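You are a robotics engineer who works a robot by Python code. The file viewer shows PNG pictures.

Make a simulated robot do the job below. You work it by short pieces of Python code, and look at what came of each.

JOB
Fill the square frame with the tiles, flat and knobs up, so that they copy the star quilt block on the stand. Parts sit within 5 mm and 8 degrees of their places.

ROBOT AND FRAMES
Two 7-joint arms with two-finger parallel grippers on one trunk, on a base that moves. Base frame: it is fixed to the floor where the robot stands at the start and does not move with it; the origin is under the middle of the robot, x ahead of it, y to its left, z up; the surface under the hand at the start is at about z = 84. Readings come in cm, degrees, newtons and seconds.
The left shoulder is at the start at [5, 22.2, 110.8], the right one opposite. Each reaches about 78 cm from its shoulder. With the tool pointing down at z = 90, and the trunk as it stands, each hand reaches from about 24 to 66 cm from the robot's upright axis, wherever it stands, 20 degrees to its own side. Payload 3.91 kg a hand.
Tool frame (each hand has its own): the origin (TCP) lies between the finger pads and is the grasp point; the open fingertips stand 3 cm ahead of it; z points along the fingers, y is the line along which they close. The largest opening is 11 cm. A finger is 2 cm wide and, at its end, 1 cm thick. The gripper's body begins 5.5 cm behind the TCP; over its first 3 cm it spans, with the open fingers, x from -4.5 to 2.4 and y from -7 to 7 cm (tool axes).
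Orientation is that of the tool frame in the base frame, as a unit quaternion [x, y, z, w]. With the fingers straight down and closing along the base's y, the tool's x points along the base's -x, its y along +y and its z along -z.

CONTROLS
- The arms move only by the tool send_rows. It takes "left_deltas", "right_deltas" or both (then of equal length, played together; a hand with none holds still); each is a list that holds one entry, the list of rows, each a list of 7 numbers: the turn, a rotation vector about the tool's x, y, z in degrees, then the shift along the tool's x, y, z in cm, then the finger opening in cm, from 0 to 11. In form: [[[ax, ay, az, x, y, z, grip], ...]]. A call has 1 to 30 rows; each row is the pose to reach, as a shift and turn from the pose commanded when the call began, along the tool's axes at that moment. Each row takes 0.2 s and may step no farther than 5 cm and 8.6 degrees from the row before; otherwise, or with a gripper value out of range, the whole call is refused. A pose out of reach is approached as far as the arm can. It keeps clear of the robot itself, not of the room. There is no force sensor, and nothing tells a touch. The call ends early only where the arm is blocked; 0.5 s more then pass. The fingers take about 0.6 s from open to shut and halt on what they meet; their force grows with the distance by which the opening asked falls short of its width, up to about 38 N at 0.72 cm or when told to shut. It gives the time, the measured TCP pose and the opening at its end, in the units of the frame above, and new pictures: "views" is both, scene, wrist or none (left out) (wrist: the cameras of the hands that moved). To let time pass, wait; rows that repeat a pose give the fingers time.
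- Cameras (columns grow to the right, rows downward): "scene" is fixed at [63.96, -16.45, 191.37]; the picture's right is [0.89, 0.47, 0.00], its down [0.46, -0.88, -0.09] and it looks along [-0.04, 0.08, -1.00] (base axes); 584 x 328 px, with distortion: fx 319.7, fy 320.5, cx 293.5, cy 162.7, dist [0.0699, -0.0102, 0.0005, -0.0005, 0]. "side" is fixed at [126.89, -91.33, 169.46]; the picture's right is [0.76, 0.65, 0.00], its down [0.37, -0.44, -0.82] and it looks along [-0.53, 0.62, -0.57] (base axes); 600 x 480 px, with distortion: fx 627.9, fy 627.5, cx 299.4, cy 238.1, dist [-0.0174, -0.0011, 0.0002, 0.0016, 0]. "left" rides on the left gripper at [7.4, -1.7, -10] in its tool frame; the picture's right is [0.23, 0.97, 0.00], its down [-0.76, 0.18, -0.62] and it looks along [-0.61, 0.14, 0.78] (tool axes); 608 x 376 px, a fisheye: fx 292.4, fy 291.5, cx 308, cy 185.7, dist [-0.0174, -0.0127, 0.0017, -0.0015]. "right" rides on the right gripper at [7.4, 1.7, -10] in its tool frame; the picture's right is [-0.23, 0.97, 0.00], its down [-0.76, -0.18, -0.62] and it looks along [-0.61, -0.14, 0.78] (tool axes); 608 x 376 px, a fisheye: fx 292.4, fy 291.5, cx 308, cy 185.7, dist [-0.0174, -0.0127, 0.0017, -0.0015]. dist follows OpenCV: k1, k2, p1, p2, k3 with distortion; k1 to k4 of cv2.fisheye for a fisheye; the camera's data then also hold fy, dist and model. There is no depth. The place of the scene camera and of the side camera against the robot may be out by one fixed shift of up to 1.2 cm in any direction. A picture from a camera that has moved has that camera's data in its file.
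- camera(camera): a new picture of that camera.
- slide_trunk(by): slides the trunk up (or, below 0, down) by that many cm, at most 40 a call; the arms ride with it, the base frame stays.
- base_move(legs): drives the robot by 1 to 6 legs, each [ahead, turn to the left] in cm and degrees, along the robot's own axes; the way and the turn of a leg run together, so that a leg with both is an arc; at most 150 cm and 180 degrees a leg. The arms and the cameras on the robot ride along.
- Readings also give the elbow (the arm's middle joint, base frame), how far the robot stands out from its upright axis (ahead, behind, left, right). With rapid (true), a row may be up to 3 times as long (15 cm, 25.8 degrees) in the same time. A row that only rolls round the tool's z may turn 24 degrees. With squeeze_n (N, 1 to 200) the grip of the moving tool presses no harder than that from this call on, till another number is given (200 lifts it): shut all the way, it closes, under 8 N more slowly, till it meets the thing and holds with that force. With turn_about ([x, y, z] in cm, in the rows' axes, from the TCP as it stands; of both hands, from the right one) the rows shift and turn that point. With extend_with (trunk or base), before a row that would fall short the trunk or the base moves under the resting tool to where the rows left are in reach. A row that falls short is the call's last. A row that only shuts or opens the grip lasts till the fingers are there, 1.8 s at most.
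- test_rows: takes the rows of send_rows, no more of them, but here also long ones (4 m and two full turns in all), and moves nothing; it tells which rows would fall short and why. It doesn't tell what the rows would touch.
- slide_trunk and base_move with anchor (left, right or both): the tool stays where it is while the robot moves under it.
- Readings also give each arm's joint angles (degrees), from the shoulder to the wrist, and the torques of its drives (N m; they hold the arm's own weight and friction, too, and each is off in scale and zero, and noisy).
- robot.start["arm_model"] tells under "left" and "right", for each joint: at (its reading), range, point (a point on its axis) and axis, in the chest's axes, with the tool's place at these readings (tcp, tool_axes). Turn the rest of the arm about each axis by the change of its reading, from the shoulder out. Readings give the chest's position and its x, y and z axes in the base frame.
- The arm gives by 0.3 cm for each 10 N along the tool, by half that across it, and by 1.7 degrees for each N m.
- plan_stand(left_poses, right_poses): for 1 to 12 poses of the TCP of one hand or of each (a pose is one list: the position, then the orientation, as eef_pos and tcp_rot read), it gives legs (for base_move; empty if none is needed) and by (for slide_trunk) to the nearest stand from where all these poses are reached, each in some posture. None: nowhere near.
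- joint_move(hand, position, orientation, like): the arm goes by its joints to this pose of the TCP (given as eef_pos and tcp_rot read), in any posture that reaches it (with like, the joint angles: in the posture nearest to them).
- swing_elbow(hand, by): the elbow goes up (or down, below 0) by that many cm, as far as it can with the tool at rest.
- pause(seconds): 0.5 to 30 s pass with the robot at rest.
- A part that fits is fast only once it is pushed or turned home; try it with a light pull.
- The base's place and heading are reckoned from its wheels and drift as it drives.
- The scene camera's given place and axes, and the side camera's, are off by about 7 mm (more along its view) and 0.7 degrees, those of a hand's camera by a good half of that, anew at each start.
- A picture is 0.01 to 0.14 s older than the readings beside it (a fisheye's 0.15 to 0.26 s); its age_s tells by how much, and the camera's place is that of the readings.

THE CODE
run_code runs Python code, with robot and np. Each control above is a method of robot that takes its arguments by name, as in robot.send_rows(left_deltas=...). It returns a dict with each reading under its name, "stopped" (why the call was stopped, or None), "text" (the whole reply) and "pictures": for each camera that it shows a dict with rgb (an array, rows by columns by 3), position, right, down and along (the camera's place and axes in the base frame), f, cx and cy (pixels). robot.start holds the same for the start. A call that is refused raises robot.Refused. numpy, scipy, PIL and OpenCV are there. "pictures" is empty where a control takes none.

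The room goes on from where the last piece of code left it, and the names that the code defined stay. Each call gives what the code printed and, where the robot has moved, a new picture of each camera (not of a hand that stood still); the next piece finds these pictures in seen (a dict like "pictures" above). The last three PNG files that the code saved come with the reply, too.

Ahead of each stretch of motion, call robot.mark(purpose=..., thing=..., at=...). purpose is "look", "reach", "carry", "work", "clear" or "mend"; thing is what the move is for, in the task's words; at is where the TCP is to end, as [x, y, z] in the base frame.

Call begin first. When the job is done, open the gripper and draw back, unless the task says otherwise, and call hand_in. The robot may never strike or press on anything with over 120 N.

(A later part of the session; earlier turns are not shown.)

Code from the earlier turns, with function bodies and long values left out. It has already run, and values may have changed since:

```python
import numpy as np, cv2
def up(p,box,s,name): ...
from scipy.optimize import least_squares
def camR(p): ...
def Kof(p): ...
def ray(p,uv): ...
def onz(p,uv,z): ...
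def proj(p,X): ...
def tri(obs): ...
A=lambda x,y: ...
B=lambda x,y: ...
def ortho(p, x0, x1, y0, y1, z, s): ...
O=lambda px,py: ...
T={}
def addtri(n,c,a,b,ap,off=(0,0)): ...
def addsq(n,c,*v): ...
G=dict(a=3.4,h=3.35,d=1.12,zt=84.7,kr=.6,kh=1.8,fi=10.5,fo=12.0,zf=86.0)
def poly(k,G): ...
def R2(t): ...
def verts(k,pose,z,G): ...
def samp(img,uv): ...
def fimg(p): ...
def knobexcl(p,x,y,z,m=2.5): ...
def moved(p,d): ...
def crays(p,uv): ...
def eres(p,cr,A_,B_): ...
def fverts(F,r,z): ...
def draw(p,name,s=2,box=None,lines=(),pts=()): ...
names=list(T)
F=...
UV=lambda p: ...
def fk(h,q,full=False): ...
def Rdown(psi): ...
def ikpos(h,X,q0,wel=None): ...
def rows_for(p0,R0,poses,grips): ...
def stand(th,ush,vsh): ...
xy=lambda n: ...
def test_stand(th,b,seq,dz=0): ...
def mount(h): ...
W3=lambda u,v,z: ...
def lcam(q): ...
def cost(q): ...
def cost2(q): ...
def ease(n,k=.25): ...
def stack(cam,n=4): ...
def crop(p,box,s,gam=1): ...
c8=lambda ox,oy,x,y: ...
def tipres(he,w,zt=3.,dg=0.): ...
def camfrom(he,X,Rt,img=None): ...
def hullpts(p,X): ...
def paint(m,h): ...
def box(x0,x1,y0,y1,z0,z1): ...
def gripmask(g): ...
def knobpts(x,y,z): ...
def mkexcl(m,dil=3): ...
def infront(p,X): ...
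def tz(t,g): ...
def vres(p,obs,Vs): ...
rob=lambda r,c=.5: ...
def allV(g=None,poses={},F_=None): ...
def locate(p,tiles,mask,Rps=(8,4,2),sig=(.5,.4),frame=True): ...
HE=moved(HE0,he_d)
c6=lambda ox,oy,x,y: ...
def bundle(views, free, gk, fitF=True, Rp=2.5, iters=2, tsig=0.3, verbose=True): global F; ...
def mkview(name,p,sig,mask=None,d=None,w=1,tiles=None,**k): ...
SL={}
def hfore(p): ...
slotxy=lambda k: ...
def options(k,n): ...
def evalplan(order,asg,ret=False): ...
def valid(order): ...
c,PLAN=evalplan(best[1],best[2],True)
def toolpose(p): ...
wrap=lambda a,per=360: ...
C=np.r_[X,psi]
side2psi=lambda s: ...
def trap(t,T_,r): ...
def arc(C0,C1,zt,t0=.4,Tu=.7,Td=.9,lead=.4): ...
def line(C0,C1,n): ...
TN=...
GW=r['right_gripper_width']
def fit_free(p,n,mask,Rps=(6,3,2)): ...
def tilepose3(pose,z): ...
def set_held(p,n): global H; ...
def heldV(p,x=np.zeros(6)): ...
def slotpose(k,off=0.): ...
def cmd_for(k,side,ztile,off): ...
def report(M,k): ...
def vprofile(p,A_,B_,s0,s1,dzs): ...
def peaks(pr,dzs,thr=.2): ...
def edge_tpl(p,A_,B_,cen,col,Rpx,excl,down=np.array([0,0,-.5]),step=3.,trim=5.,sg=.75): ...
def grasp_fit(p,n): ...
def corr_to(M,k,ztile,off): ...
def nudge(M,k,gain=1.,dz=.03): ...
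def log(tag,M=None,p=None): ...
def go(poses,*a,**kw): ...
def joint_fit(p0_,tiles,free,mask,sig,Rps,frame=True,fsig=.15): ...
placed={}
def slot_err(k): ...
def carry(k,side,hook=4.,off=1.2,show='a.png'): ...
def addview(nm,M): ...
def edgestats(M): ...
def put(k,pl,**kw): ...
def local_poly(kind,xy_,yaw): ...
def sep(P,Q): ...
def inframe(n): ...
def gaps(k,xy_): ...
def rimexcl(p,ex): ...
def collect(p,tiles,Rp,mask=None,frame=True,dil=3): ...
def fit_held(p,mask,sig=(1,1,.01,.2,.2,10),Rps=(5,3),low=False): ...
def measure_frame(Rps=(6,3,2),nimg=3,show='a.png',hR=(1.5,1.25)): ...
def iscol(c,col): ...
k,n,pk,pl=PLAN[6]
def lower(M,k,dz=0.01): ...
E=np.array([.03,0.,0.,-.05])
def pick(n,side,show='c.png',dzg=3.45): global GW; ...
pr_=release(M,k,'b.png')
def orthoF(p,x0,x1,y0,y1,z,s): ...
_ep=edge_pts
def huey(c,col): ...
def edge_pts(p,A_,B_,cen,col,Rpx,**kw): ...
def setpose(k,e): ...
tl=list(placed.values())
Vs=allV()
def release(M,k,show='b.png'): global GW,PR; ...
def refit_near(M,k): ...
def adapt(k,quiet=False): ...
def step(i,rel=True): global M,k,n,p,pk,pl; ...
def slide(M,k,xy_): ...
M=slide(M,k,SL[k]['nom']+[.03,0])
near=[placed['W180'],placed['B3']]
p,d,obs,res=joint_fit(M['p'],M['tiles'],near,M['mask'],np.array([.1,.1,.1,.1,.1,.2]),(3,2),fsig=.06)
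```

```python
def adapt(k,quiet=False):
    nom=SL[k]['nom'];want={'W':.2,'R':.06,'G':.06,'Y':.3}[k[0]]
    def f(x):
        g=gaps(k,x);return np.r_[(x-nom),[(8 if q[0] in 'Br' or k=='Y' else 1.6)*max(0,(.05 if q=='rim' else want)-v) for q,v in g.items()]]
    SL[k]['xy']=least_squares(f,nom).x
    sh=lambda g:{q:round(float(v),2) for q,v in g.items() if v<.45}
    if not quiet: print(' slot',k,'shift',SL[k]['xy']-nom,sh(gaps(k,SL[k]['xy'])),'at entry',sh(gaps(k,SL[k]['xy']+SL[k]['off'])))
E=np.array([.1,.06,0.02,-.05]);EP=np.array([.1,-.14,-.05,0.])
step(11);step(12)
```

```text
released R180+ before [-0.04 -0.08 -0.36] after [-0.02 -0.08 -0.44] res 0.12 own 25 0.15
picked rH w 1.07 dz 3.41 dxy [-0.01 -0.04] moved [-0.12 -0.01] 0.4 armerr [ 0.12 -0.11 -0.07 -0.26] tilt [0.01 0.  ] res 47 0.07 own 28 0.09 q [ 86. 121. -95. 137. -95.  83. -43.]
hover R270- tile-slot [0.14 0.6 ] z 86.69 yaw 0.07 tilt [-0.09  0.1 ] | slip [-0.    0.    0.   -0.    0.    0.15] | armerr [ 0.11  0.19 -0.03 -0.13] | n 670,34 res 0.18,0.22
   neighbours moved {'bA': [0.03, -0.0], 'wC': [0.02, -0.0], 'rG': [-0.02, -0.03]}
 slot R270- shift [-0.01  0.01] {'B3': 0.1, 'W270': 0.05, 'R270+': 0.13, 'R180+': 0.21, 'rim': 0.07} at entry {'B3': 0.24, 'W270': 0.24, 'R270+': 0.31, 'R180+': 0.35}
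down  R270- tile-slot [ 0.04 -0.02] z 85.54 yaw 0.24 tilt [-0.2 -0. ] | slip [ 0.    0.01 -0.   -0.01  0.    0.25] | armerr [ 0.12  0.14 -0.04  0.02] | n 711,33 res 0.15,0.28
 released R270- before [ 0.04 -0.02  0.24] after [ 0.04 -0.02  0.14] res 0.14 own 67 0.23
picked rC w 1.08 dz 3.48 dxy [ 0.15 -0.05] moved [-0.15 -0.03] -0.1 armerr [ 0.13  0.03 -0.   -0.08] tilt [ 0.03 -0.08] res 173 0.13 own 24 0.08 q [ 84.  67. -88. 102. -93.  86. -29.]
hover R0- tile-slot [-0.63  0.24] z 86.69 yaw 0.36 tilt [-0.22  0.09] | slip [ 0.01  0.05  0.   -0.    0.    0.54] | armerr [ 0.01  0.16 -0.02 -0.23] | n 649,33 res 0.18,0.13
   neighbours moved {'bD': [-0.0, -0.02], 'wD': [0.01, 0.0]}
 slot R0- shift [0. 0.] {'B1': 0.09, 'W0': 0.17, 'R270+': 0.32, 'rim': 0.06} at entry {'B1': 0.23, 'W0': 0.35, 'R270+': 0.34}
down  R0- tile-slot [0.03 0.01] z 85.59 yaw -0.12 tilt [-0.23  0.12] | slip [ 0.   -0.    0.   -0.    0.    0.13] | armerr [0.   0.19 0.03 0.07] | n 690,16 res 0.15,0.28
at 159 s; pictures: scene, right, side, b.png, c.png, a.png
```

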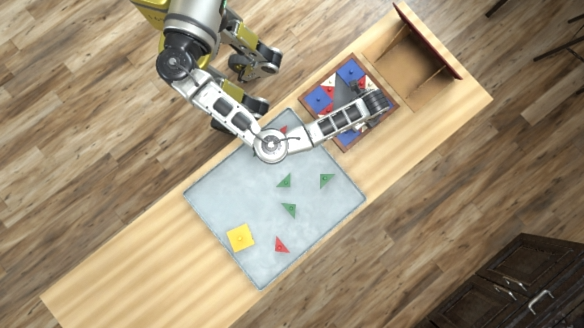

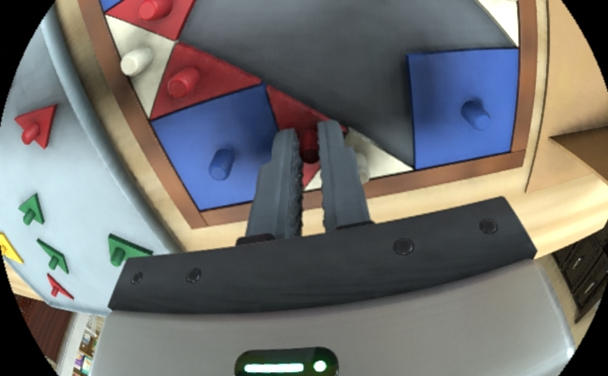

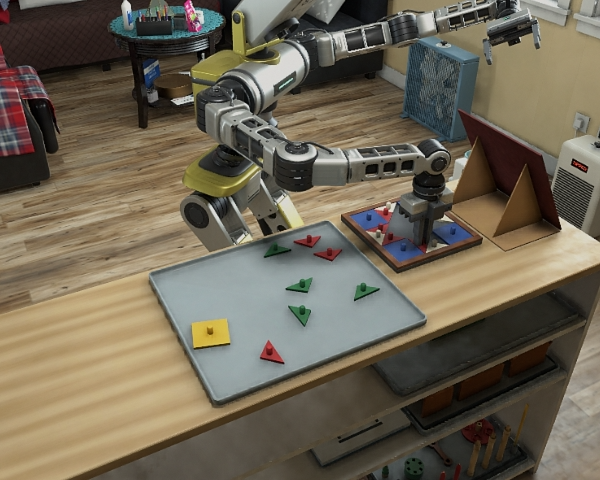

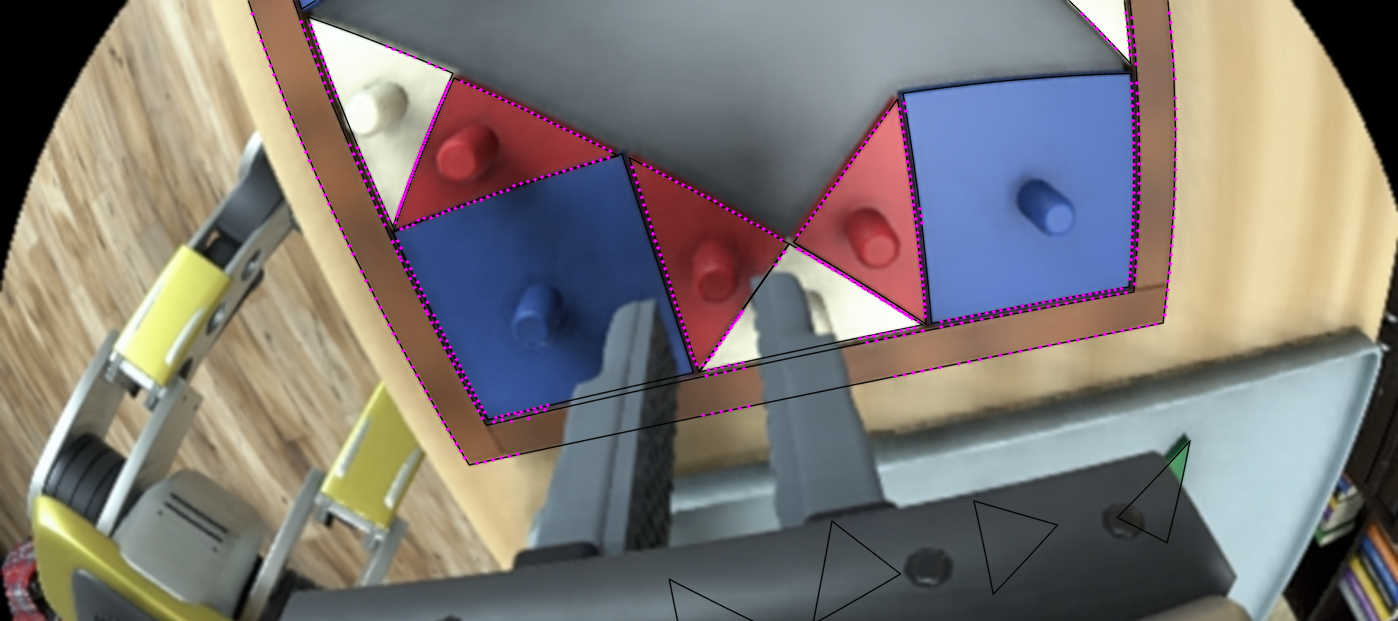

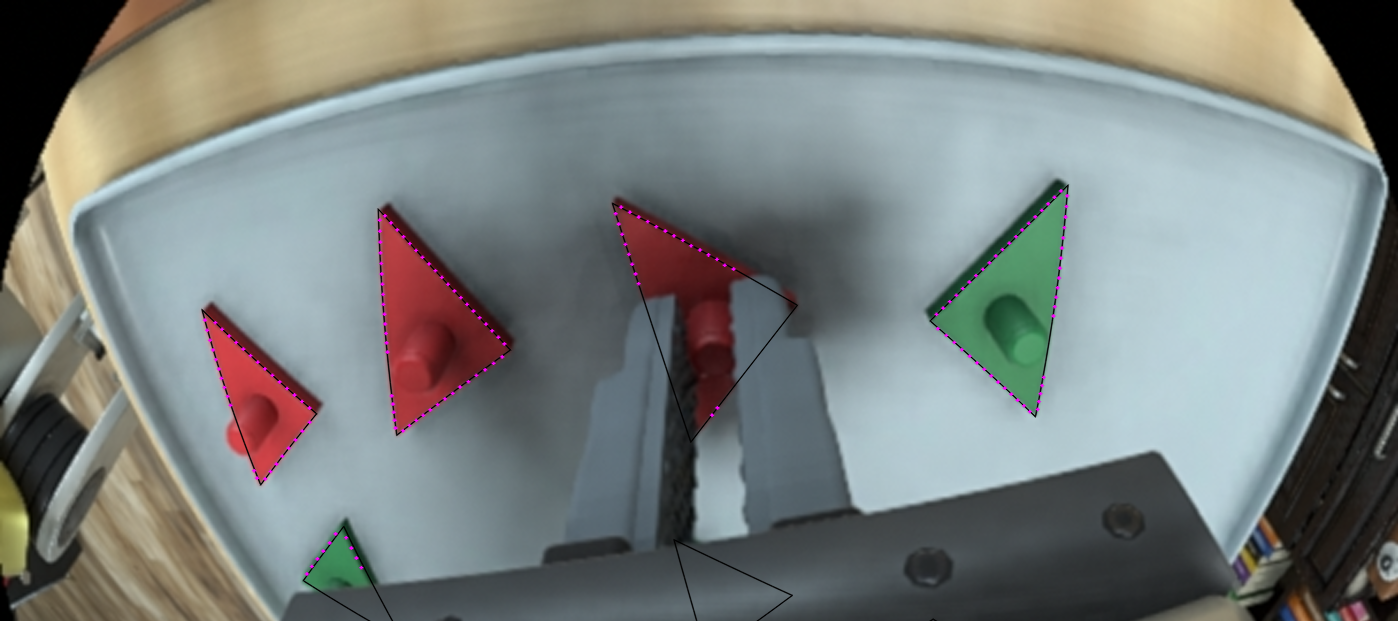

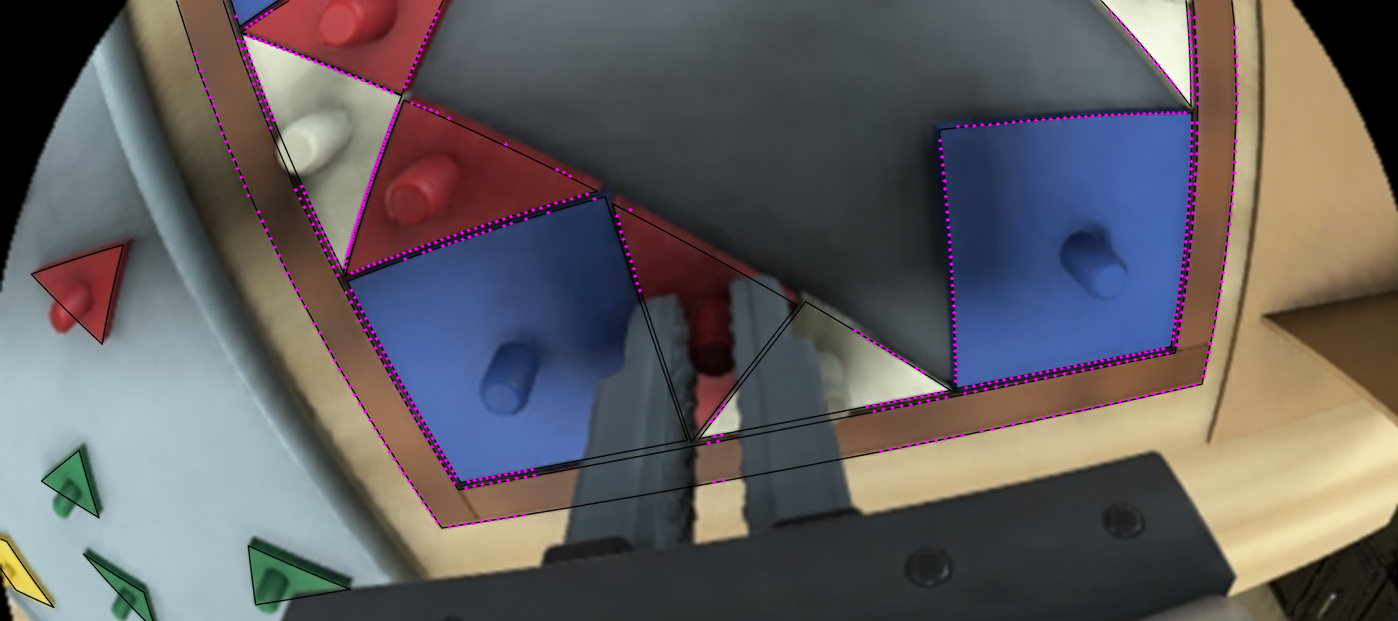

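```python
def measure_frame(Rps=(6,3,2),nimg=3,show='a.png',hR=(1.5,1.25)):
    im,_=stack('right',nimg);p0_=camfrom(HE,C[:3]+E[:3],Rdown(C[3]+E[3]),im);gm=gripmask(GW)
    V,t,_=heldV(p0_);low=t[2]<G['zf']+.3;m=gm.copy();paint(m,hullpts(p0_,np.r_[V,V-[0,0,.2 if low else .5]]))
    tl=list(placed.values())
    p,d,obs,res=joint_fit(p0_,tl,[],m,np.array([.2,.2,.12,.12,.12,.3]),Rps)
    x,oh,rh=fit_held(p,gm,(.012,.012,.005,.1,.1,.2),(2,2) if low else hR,low);V,t,R_=heldV(p,x)
    if show: draw(p,show,2.3,(0,0,608,270),[w for q,w in allV().items() if q!=H['n'] and infront(p,w.mean(0))]+[V],np.concatenate([o[3] for o in obs+oh]))
    assert len(rh)>5 and np.median(abs(rh))<.6,'held tile not where expected'
    return dict(p=p,p0=p0_,d=d,obs=obs,res=res,x=x,rh=rh,t=t,yaw=np.degrees(np.arctan2(R_[1,0],R_[0,0])),R=R_,mask=m,tiles=tl)
step(13);step(14)
```

```text
released R0- before [ 0.03  0.01 -0.12] after [ 0.04  0.02 -0.1 ] res 0.14 own 48 0.24
picked rB w 1.05 dz 3.38 dxy [ 0.28 -0.02] moved [0.01 0.  ] 0.6 armerr [-0.    0.09 -0.1   0.47] tilt [0.   0.03] res 149 0.2 own 42 0.11 q [ 83.  70. -89. 119. -95.  86. -82.]
hover R180- tile-slot [ 0.45 -0.07] z 86.67 yaw -0.02 tilt [-0.16 -0.03] | slip [-0.02  0.   -0.    0.01 -0.02 -0.11] | armerr [ 0.09  0.14 -0.04  0.04] | n 484,58 res 0.17,0.28
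   neighbours moved {'bC': [-0.01, 0.01], 'wA': [-0.01, 0.0], 'rE': [0.0, 0.0]}
 slot R180- shift [0. 0.] {'B2': 0.11, 'R90+': 0.3, 'W180': 0.11, 'R180+': 0.26, 'rim': 0.06} at entry {'B2': 0.25, 'R90+': 0.35, 'W180': 0.29, 'R180+': 0.4}
down  R180- tile-slot [ 0.01 -0.03] z 85.59 yaw 0.14 tilt [-0.16 -0.07] | slip [ 0.    0.    0.   -0.01  0.    0.03] | armerr [ 0.09  0.13 -0.01  0.04] | n 431,30 res 0.18,0.28
 released R180- before [ 0.01 -0.03  0.14] after [-0.02 -0.06  0.26] res 0.15 own 24 0.2
picked gD w 1.07 dz 3.38 dxy [0.1  0.02] moved [ 0.05 -0.03] 1.2 armerr [ 0.27 -0.   -0.1  -0.06] tilt [ 0.02 -0.04] res 50 0.14 own 19 0.28 q [ 84.  60. -88.  83. -93.  86. -36.]
hover G270 tile-slot [-0.14  0.45] z 86.68 yaw 0.03 tilt [ 0.06 -0.04] | slip [-0.02  0.    0.   -0.    0.   -0.18] | armerr [-0.02  0.13 -0.03  0.16] | n 621,24 res 0.17,0.45
   neighbours moved {'wC': [0.0, -0.02], 'rG': [-0.0, -0.0], 'rH': [0.0, -0.02]}
 slot G270 shift [-0.01  0.01] {'B3': 0.24, 'B1': 0.21, 'W270': 0.09, 'R270+': 0.05, 'R180+': 0.2, 'R270-': 0.11, 'R0-': 0.2} at entry {'B3': 0.35, 'B1': 0.34, 'W270': 0.34, 'R270+': 0.3, 'R180+': 0.44, 'R270-': 0.36, 'R0-': 0.4}
down  G270 tile-slot [0.05 0.03] z 85.54 yaw 0.01 tilt [-0.03 -0.1 ] | slip [-0.01  0.   -0.    0.   -0.   -0.14] | armerr [ 0.03  0.13 -0.04  0.14] | n 583,24 res 0.16,0.16
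at 181 s; pictures: scene, right, side, b.png, c.png, a.png
```

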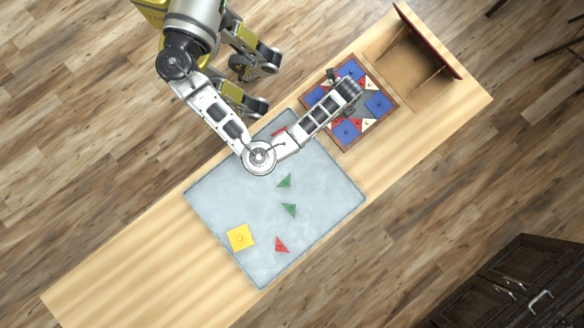

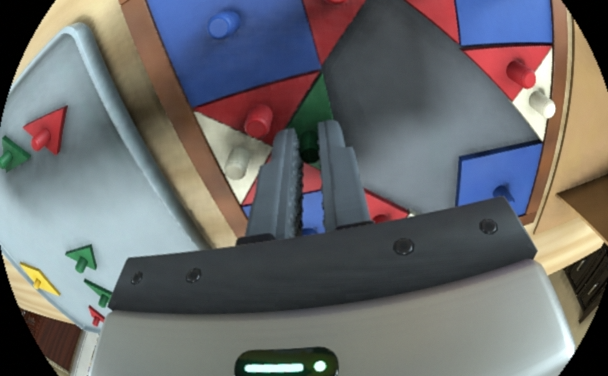

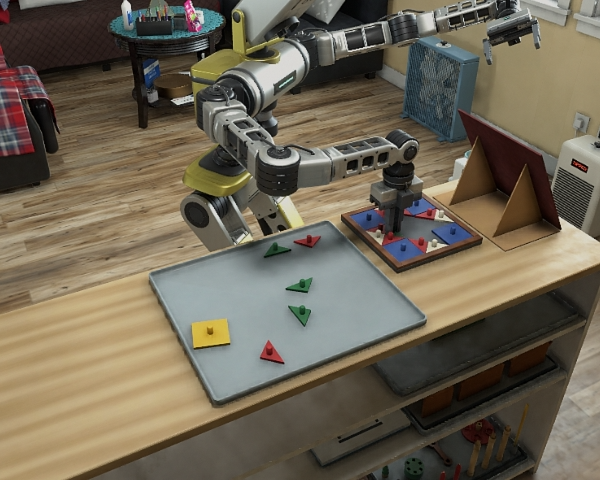

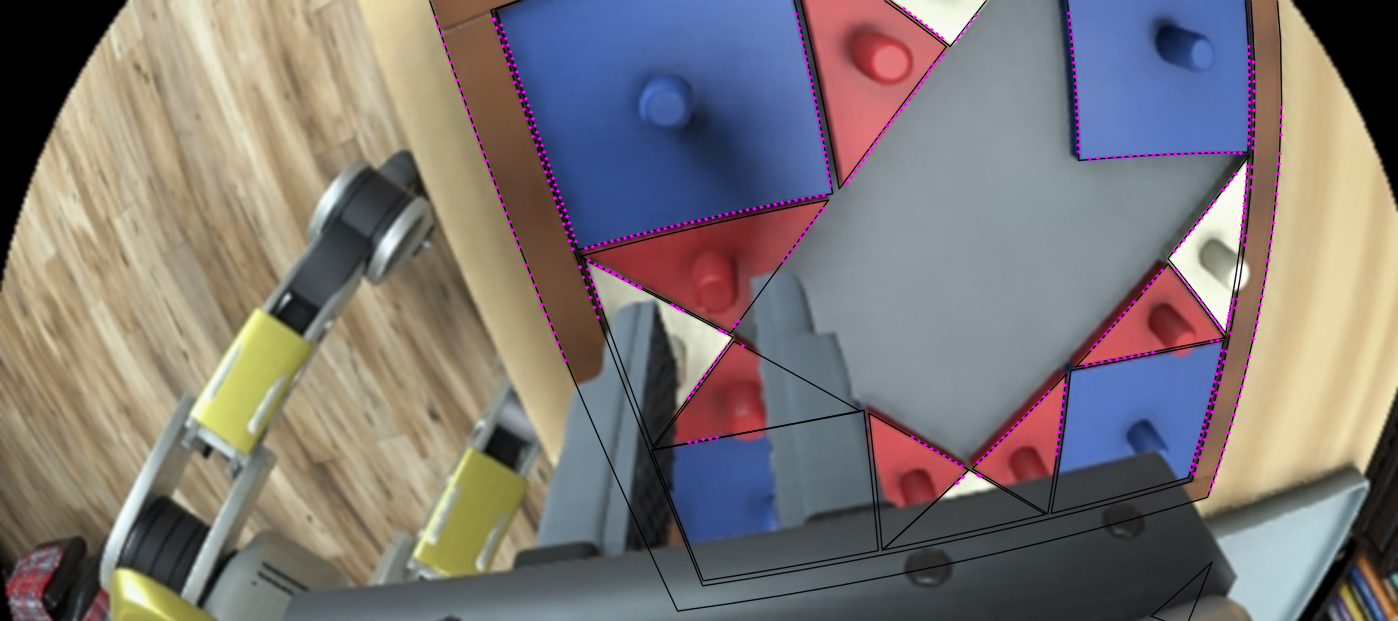

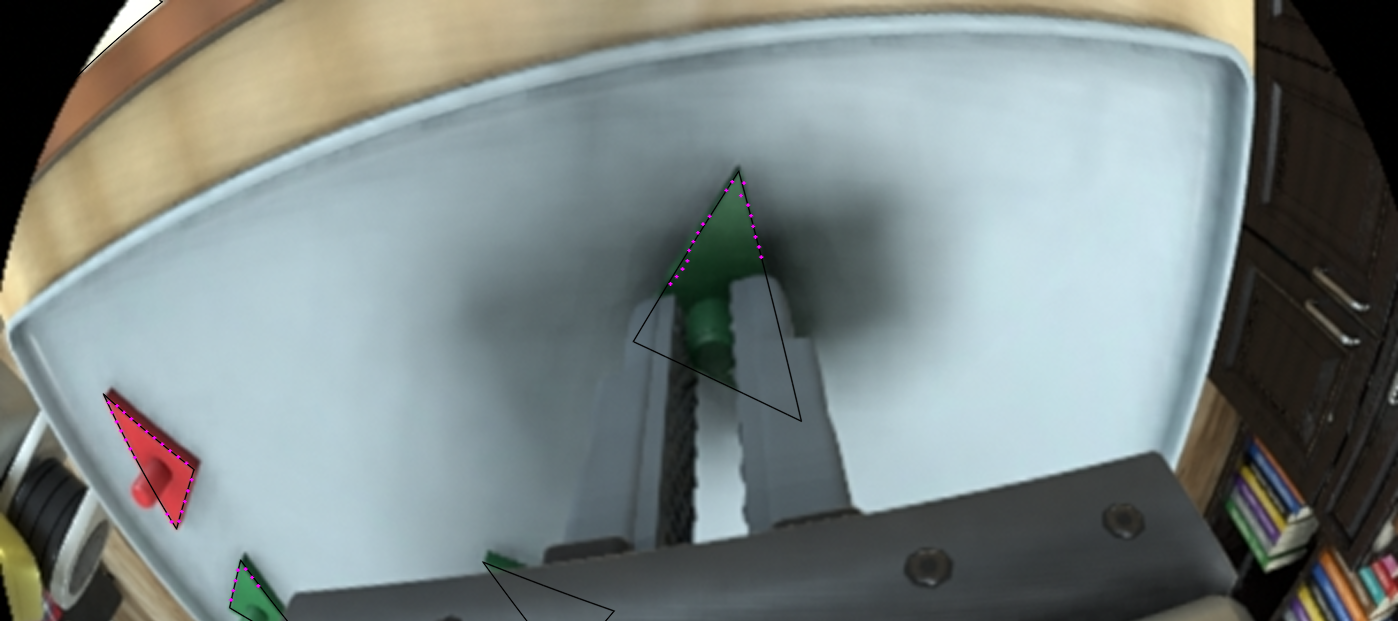

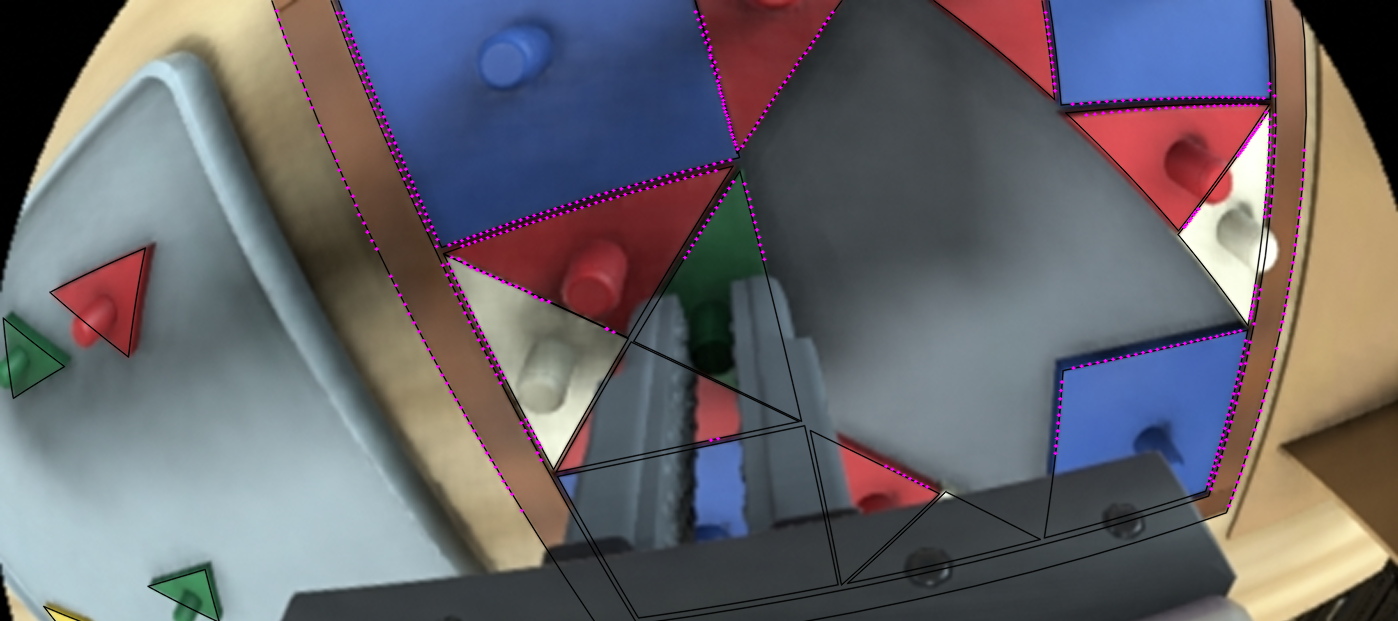

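```python
def pick(n,side,show='c.png',dzg=3.45):
    global GW
    tgt=np.r_[T[n]['pose'][:2],G['zt']+dzg,side2psi(side)]-E-EP
    ps=arc(C,tgt,92.4,t0=0.,Tu=.5,Td=.9,lead=.3)
    r=go(ps+[tgt],[2.5]*len(ps)+[0.],'reach',TN[T[n]['c']],squeeze_n=20);GW=r['right_gripper_width']
    im,_=stack('right',3);p0_=camfrom(HE,(C+E+EP)[:3],Rdown(C[3]+E[3]),im);gm=gripmask(GW);old=T[n]['pose'].copy()
    p,d,obs,res=joint_fit(p0_,[q for q in names if not T[q].get('in')],[n],gm,np.array([.15,.15,.08,.08,.08,.3]),(8,4,2),fsig=.2,frame=False)
    X,psi,tl=toolpose(p);oo=[o for o in obs if o[0]==n];x0=T[n]['pose'].copy()
    T[n]['pose']=least_squares(lambda x:np.r_[rob(vres(p,oo,{n:verts(T[n]['k'],x,G['zt'],G)}))/.8,((R2(-np.radians(psi))@(x[:2]-X[:2]))[1]+.025)/.012,(x-x0)],x0).x
    set_held(p,n);log('g',p=p);own=vres(p,oo,allV())
    print('picked',n,'w',GW,'dz',round(H['dz'],2),'dxy',H['dxy'],'moved',T[n]['pose'][:2]-old[:2],round(np.degrees(T[n]['pose'][2]-old[2]),1),'armerr',np.r_[X-C[:3],wrap(psi-C[3])],'tilt',tl,'res',len(res),np.median(abs(res)).round(2),'own',len(own),np.median(abs(own)).round(2),'q',np.round(r['right_joint angles']))
    if show: draw(p,show,2.3,(0,0,608,270),[w for q,w in allV().items() if infront(p,w.mean(0))],np.concatenate([o[3] for o in obs]))
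    assert .95<GW<1.25 and len(own)>12 and np.median(abs(own))<.4 and abs(H['dxy'][0])<.45 and abs(H['dxy'][1]+.025)<.07,'check grasp'
    return p
E=np.array([.06,.12,-.01,0.]);EP=np.array([.1,-.14,-.06,0.])
step(15);step(16)
```

```text
released G270 before [0.05 0.03 0.01] after [ 0.04  0.01 -0.  ] res 0.14 own 20 0.15
picked gA w 1.1 dz 3.49 dxy [-0.01 -0.02] moved [-0.11 -0.01] -0.5 armerr [ 0.07 -0.02 -0.03 -0.08] tilt [ 0.01 -0.01] res 68 0.09 own 16 0.18 q [ 81.  97. -89. 141. -96.  84. -96.]
hover G180 tile-slot [ 0.34 -0.06] z 86.69 yaw 0.18 tilt [ 0.04 -0.12] | slip [-0.   -0.    0.    0.   -0.    0.01] | armerr [-0.04  0.08 -0.05  0.17] | n 750,25 res 0.25,0.21
   neighbours moved {'wA': [0.01, -0.0], 'rE': [-0.01, 0.02], 'rB': [0.04, 0.07]}
 slot G180 shift [0. 0.] {'B3': 0.21, 'B2': 0.23, 'R90+': 0.26, 'W180': 0.06, 'R180+': 0.16, 'R270-': 0.2, 'R180-': 0.11, 'G270': 0.34} at entry {'B3': 0.36, 'B2': 0.37, 'R90+': 0.31, 'W180': 0.31, 'R180+': 0.41, 'R270-': 0.38, 'R180-': 0.36, 'G270': 0.29}
Traceback (most recent call last):
  File "code51", line 17, in <module>
    step(15);step(16)
    ~~~~^^^^
  File "code47", line 36, in step
    lower(M,k);M=measure_frame();log('l',M);print('down ',k,end='');e,ey=report(M,k)
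                 ~~~~~~~~~~~~~^^
  File "code50", line 9, in measure_frame
    assert len(rh)>5 and np.median(abs(rh))<.6,'held tile not where expected'
           ^^^^^^^^^^^^^^^^^^^^^^^^^^^^^^^^^^^
AssertionError: held tile not where expected
at 192 s; pictures: scene, right, side, b.png, c.png, a.png
```

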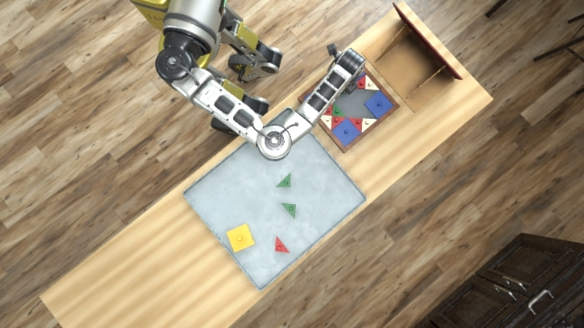

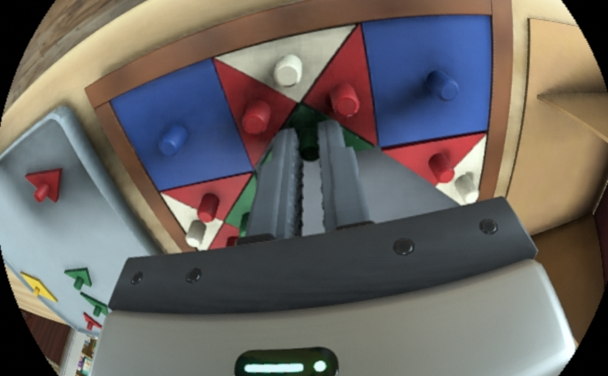

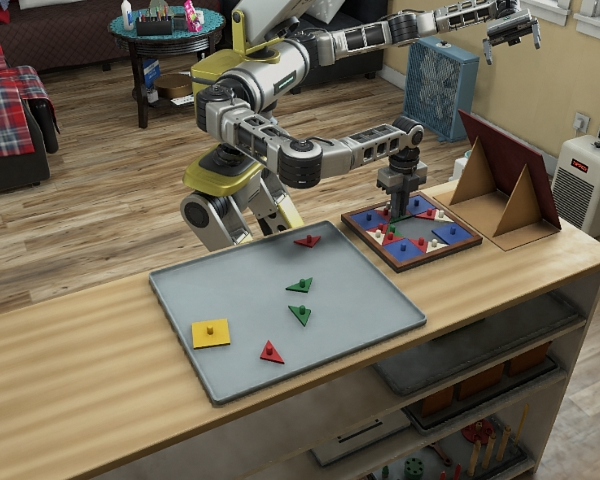

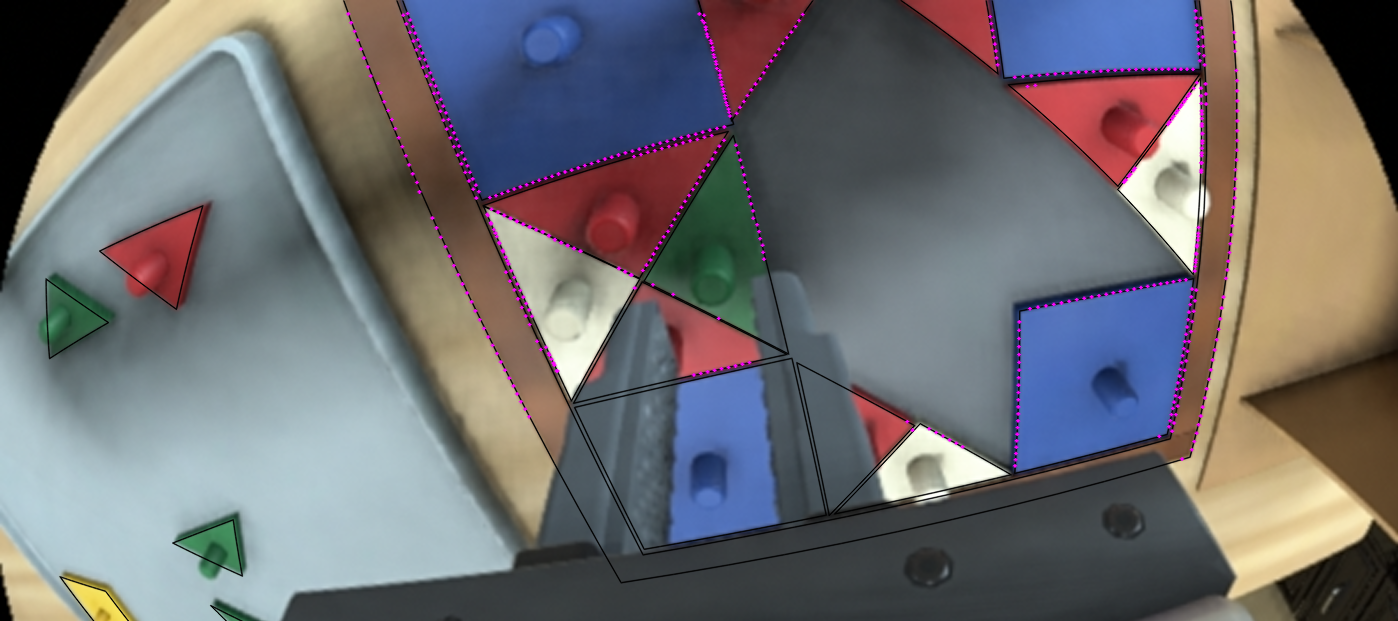

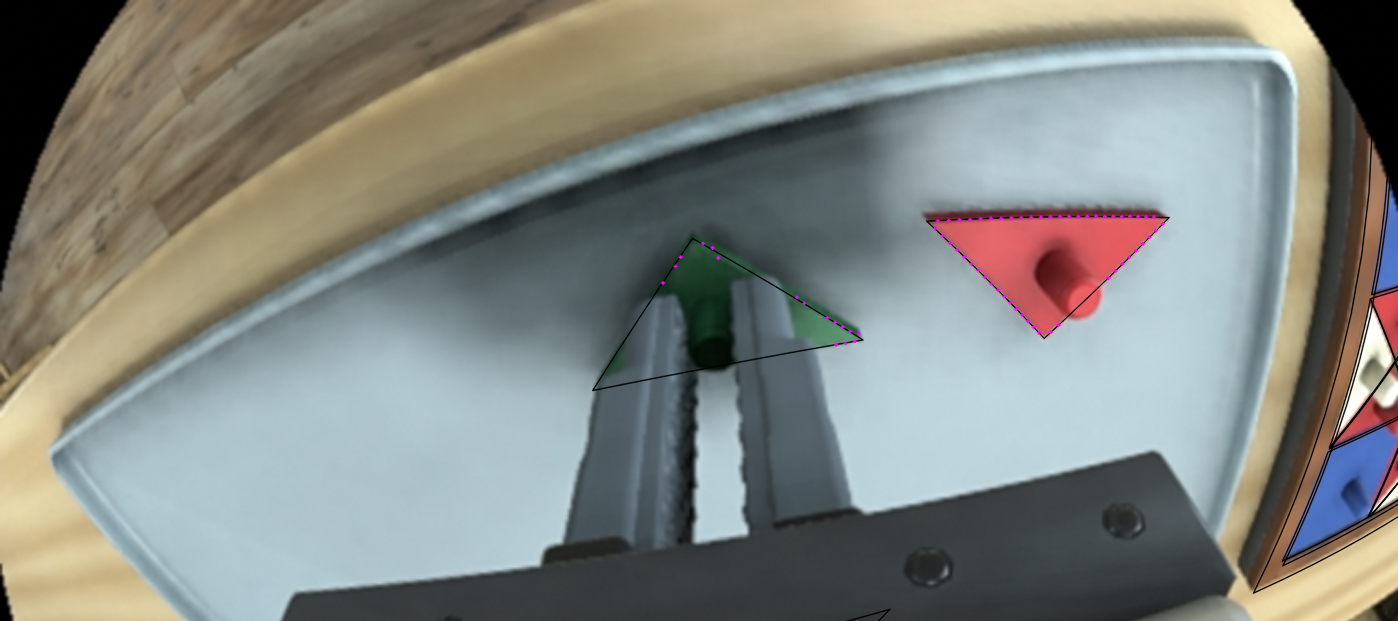

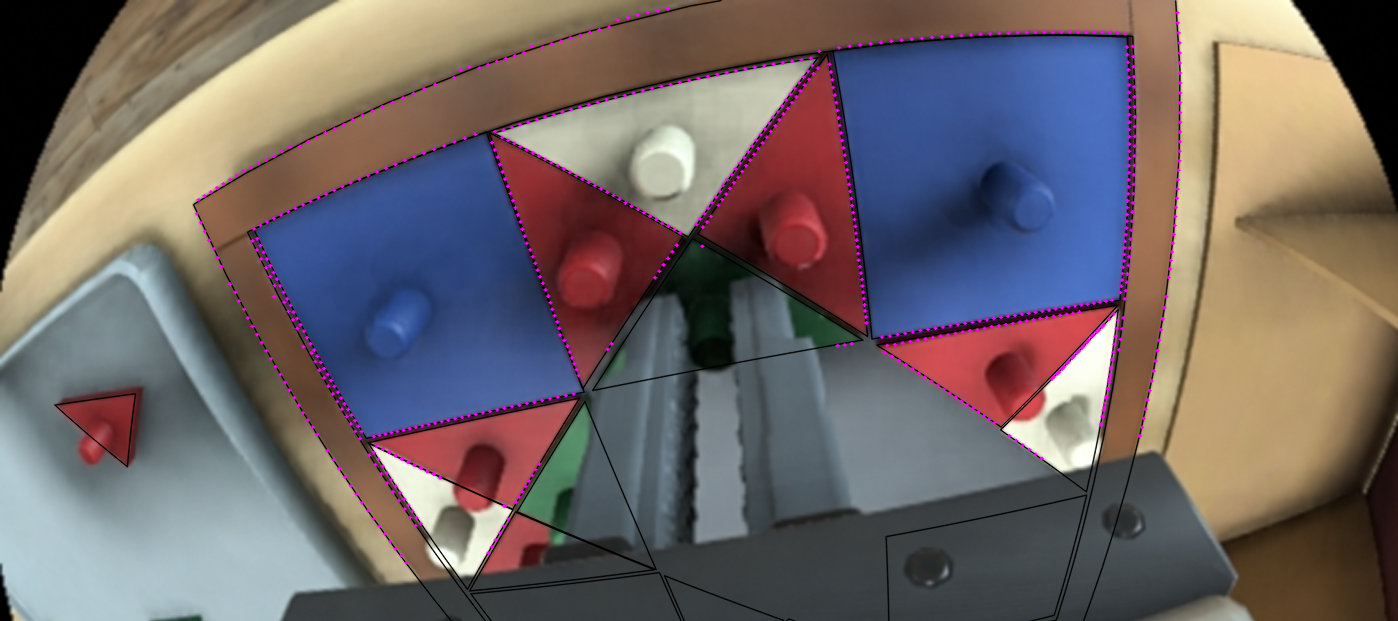

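```python
def measure_frame(Rps=(6,3,2),nimg=3,show='a.png',hR=(1.5,1.25)):
    im,_=stack('right',nimg);p0_=camfrom(HE,C[:3]+E[:3],Rdown(C[3]+E[3]),im);gm=gripmask(GW)
    V,t,_=heldV(p0_);low=t[2]<G['zf']+.3;m=gm.copy();paint(m,hullpts(p0_,np.r_[V,V-[0,0,.2 if low else .5]]))
    tl=list(placed.values())
    p,d,obs,res=joint_fit(p0_,tl,[],m,np.array([.2,.2,.12,.12,.12,.3]),Rps)
    x,oh,rh=fit_held(p,gm,(.012,.012,.005,.1,.1,.2),(2,2) if low else hR,low);V,t,R_=heldV(p,x)
    if show: draw(p,show,2.3,(0,0,608,270),[w for q,w in allV().items() if q!=H['n'] and infront(p,w.mean(0))]+[V],np.concatenate([o[3] for o in obs+oh]))
    assert len(rh)>2 and np.median(abs(rh))<.7,'held tile not where expected'
    return dict(p=p,p0=p0_,d=d,obs=obs,res=res,x=x,rh=rh,t=t,yaw=np.degrees(np.arctan2(R_[1,0],R_[0,0])),R=R_,mask=m,tiles=tl)
M=measure_frame();e,ey=report(M,k);assert np.abs(e).max()<.14 and M['t'][2]<G['zp']+.2
step(16)
```

```text
tile-slot [0.05 0.  ] z 85.53 yaw 0.19 tilt [ 0.01 -0.19] | slip [-0.    0.    0.   -0.01  0.   -0.03] | armerr [ 0.02  0.07 -0.07  0.39] | n 750,4 res 0.23,0.66
 released G180 before [0.05 0.   0.19] after [ 0.08 -0.    0.17] res 0.21 own 11 0.18
Traceback (most recent call last):
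  File "code52", line 12, in <module>
    step(16)
    ~~~~^^^^
  File "code47", line 31, in step
    if rel: release(M,k,'b.png')
            ~~~~~~~^^^^^^^^^^^^^
  File "code47", line 15, in release
    assert len(own)>12 and np.median(abs(own))<.45,'check release'
           ^^^^^^^^^^^^^^^^^^^^^^^^^^^^^^^^^^^^^^^
AssertionError: check release
at 193 s; pictures: scene, right, side, a.png, b.png
```

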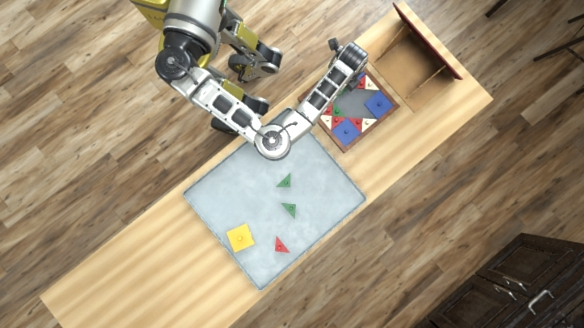

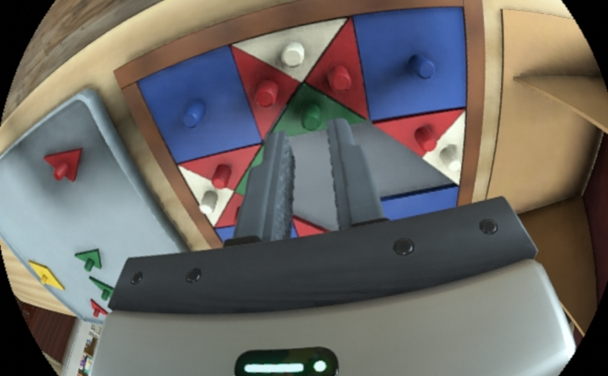

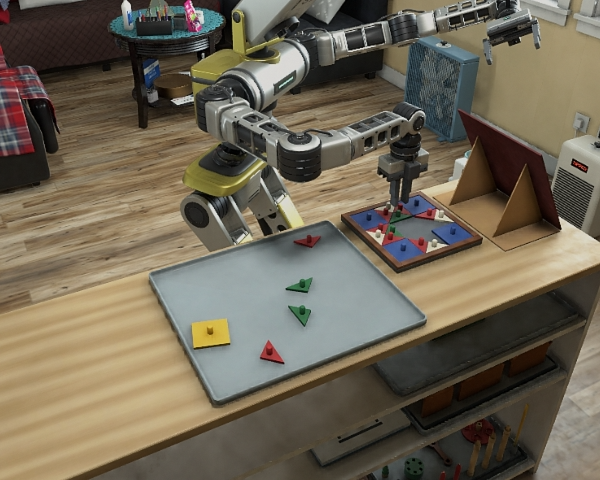

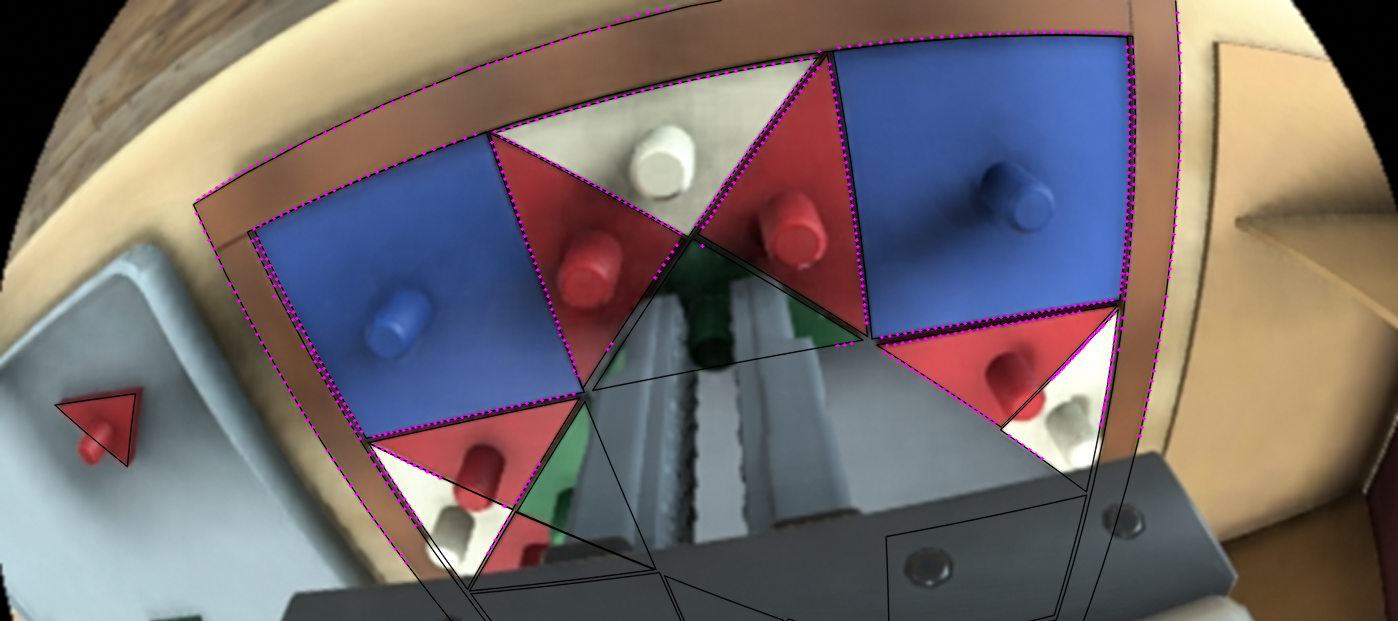

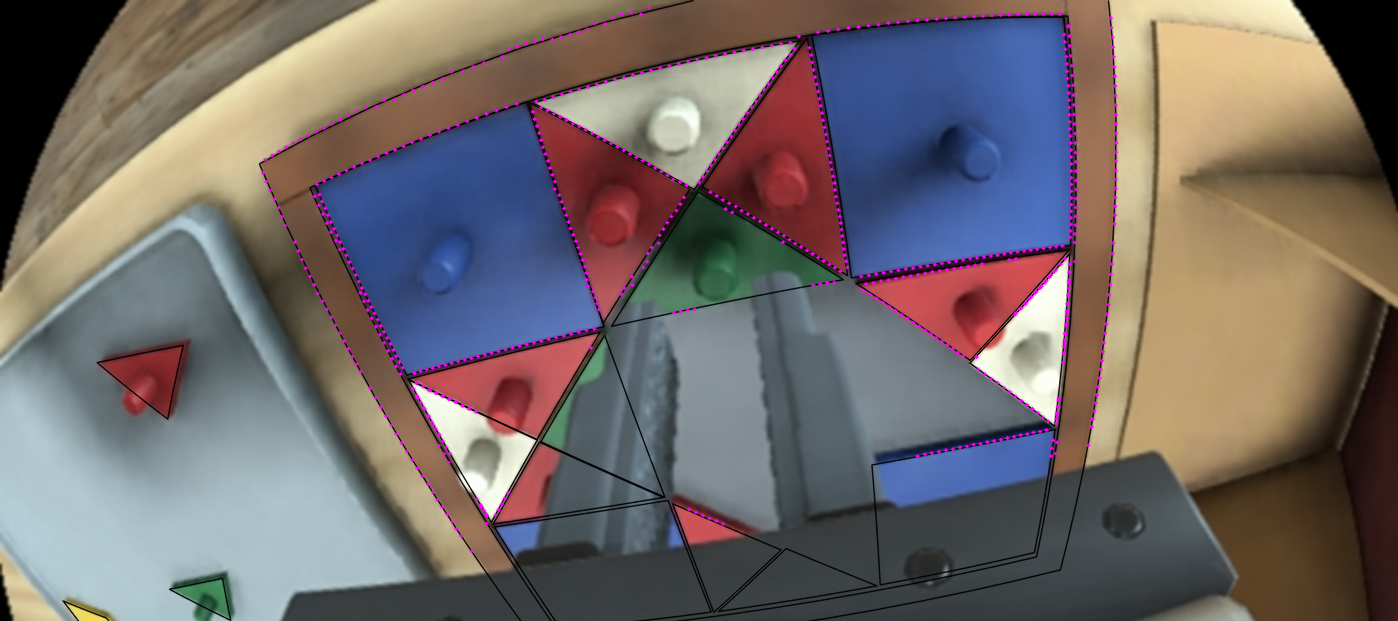

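```python
_rel=release
def release(M,k,show='b.png'):
    try: return _rel(M,k,show)
    except AssertionError:
        own=vres(PR,collect(PR,[placed[k]],2,gripmask(GW),False),allV())
        assert len(own)>5 and np.median(abs(own))<.5,'check release';return PR
step(16,False);step(17)
```

```text
picked rA w 1.08 dz 3.47 dxy [ 0.1  -0.02] moved [ 0.04 -0.05] 0.3 armerr [ 0.13  0.   -0.05 -0.  ] tilt [-0. -0.] res 46 0.14 own 46 0.15 q [ 82.  75. -89. 134. -96.  86. -76.]
hover R0+ tile-slot [-0.46 -0.26] z 86.64 yaw -0.16 tilt [-0.29 -0.19] | slip [-0.01 -0.   -0.    0.   -0.01 -0.04] | armerr [ 0.03  0.   -0.1  -0.12] | n 694,36 res 0.22,0.20
   neighbours moved {'bB': [-0.03, 0.0], 'wD': [-0.03, -0.01], 'rC': [-0.01, -0.0]}
 slot R0+ shift [-0.02  0.02] {'B0': 0.09, 'W0': 0.05, 'R0-': 0.22, 'rim': 0.08} at entry {'B0': 0.23, 'W0': 0.23, 'R0-': 0.41}
down  R0+ tile-slot [-0.01  0.02] z 85.72 yaw -0.04 tilt [-0.35 -0.2 ] | slip [ 0.    0.    0.   -0.    0.   -0.01] | armerr [ 0.01  0.04  0.08 -0.19] | n 620,18 res 0.19,0.08
 released R0+ before [-0.01  0.02 -0.04] after [-0.02  0.    0.2 ] res 0.18 own 28 0.62
picked rF w 1.07 dz 3.38 dxy [ 0.07 -0.02] moved [0.05 0.01] -0.1 armerr [ 0.25  0.05 -0.14  0.03] tilt [ 0.02 -0.02] res 97 0.07 own 45 0.06 q [ 80.  76. -84.  56. -90.  86. -76.]
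hover R90- tile-slot [-0.2  -0.55] z 86.65 yaw 0.23 tilt [-0.19 -0.05] | slip [-0.    0.01 -0.   -0.01 -0.    0.07] | armerr [-0.01  0.07 -0.09  0.15] | n 558,60 res 0.21,0.12
   neighbours moved {'bB': [0.02, 0.01], 'wB': [0.0, 0.02], 'rD': [0.0, 0.0]}
 slot R90- shift [-0. -0.] {'B0': 0.06, 'W90': 0.08, 'R90+': 0.15, 'R0+': 0.21, 'rim': 0.06} at entry {'B0': 0.2, 'W90': 0.26, 'R90+': 0.33, 'R0+': 0.32}
down  R90- tile-slot [-0.02 -0.04] z 85.54 yaw 0.29 tilt [-0.18 -0.15] | slip [ 0.01 -0.    0.   -0.    0.    0.01] | armerr [-0.02  0.02 -0.08  0.45] | n 491,19 res 0.21,0.22
at 215 s; pictures: scene, right, side, b.png, c.png, a.png
```

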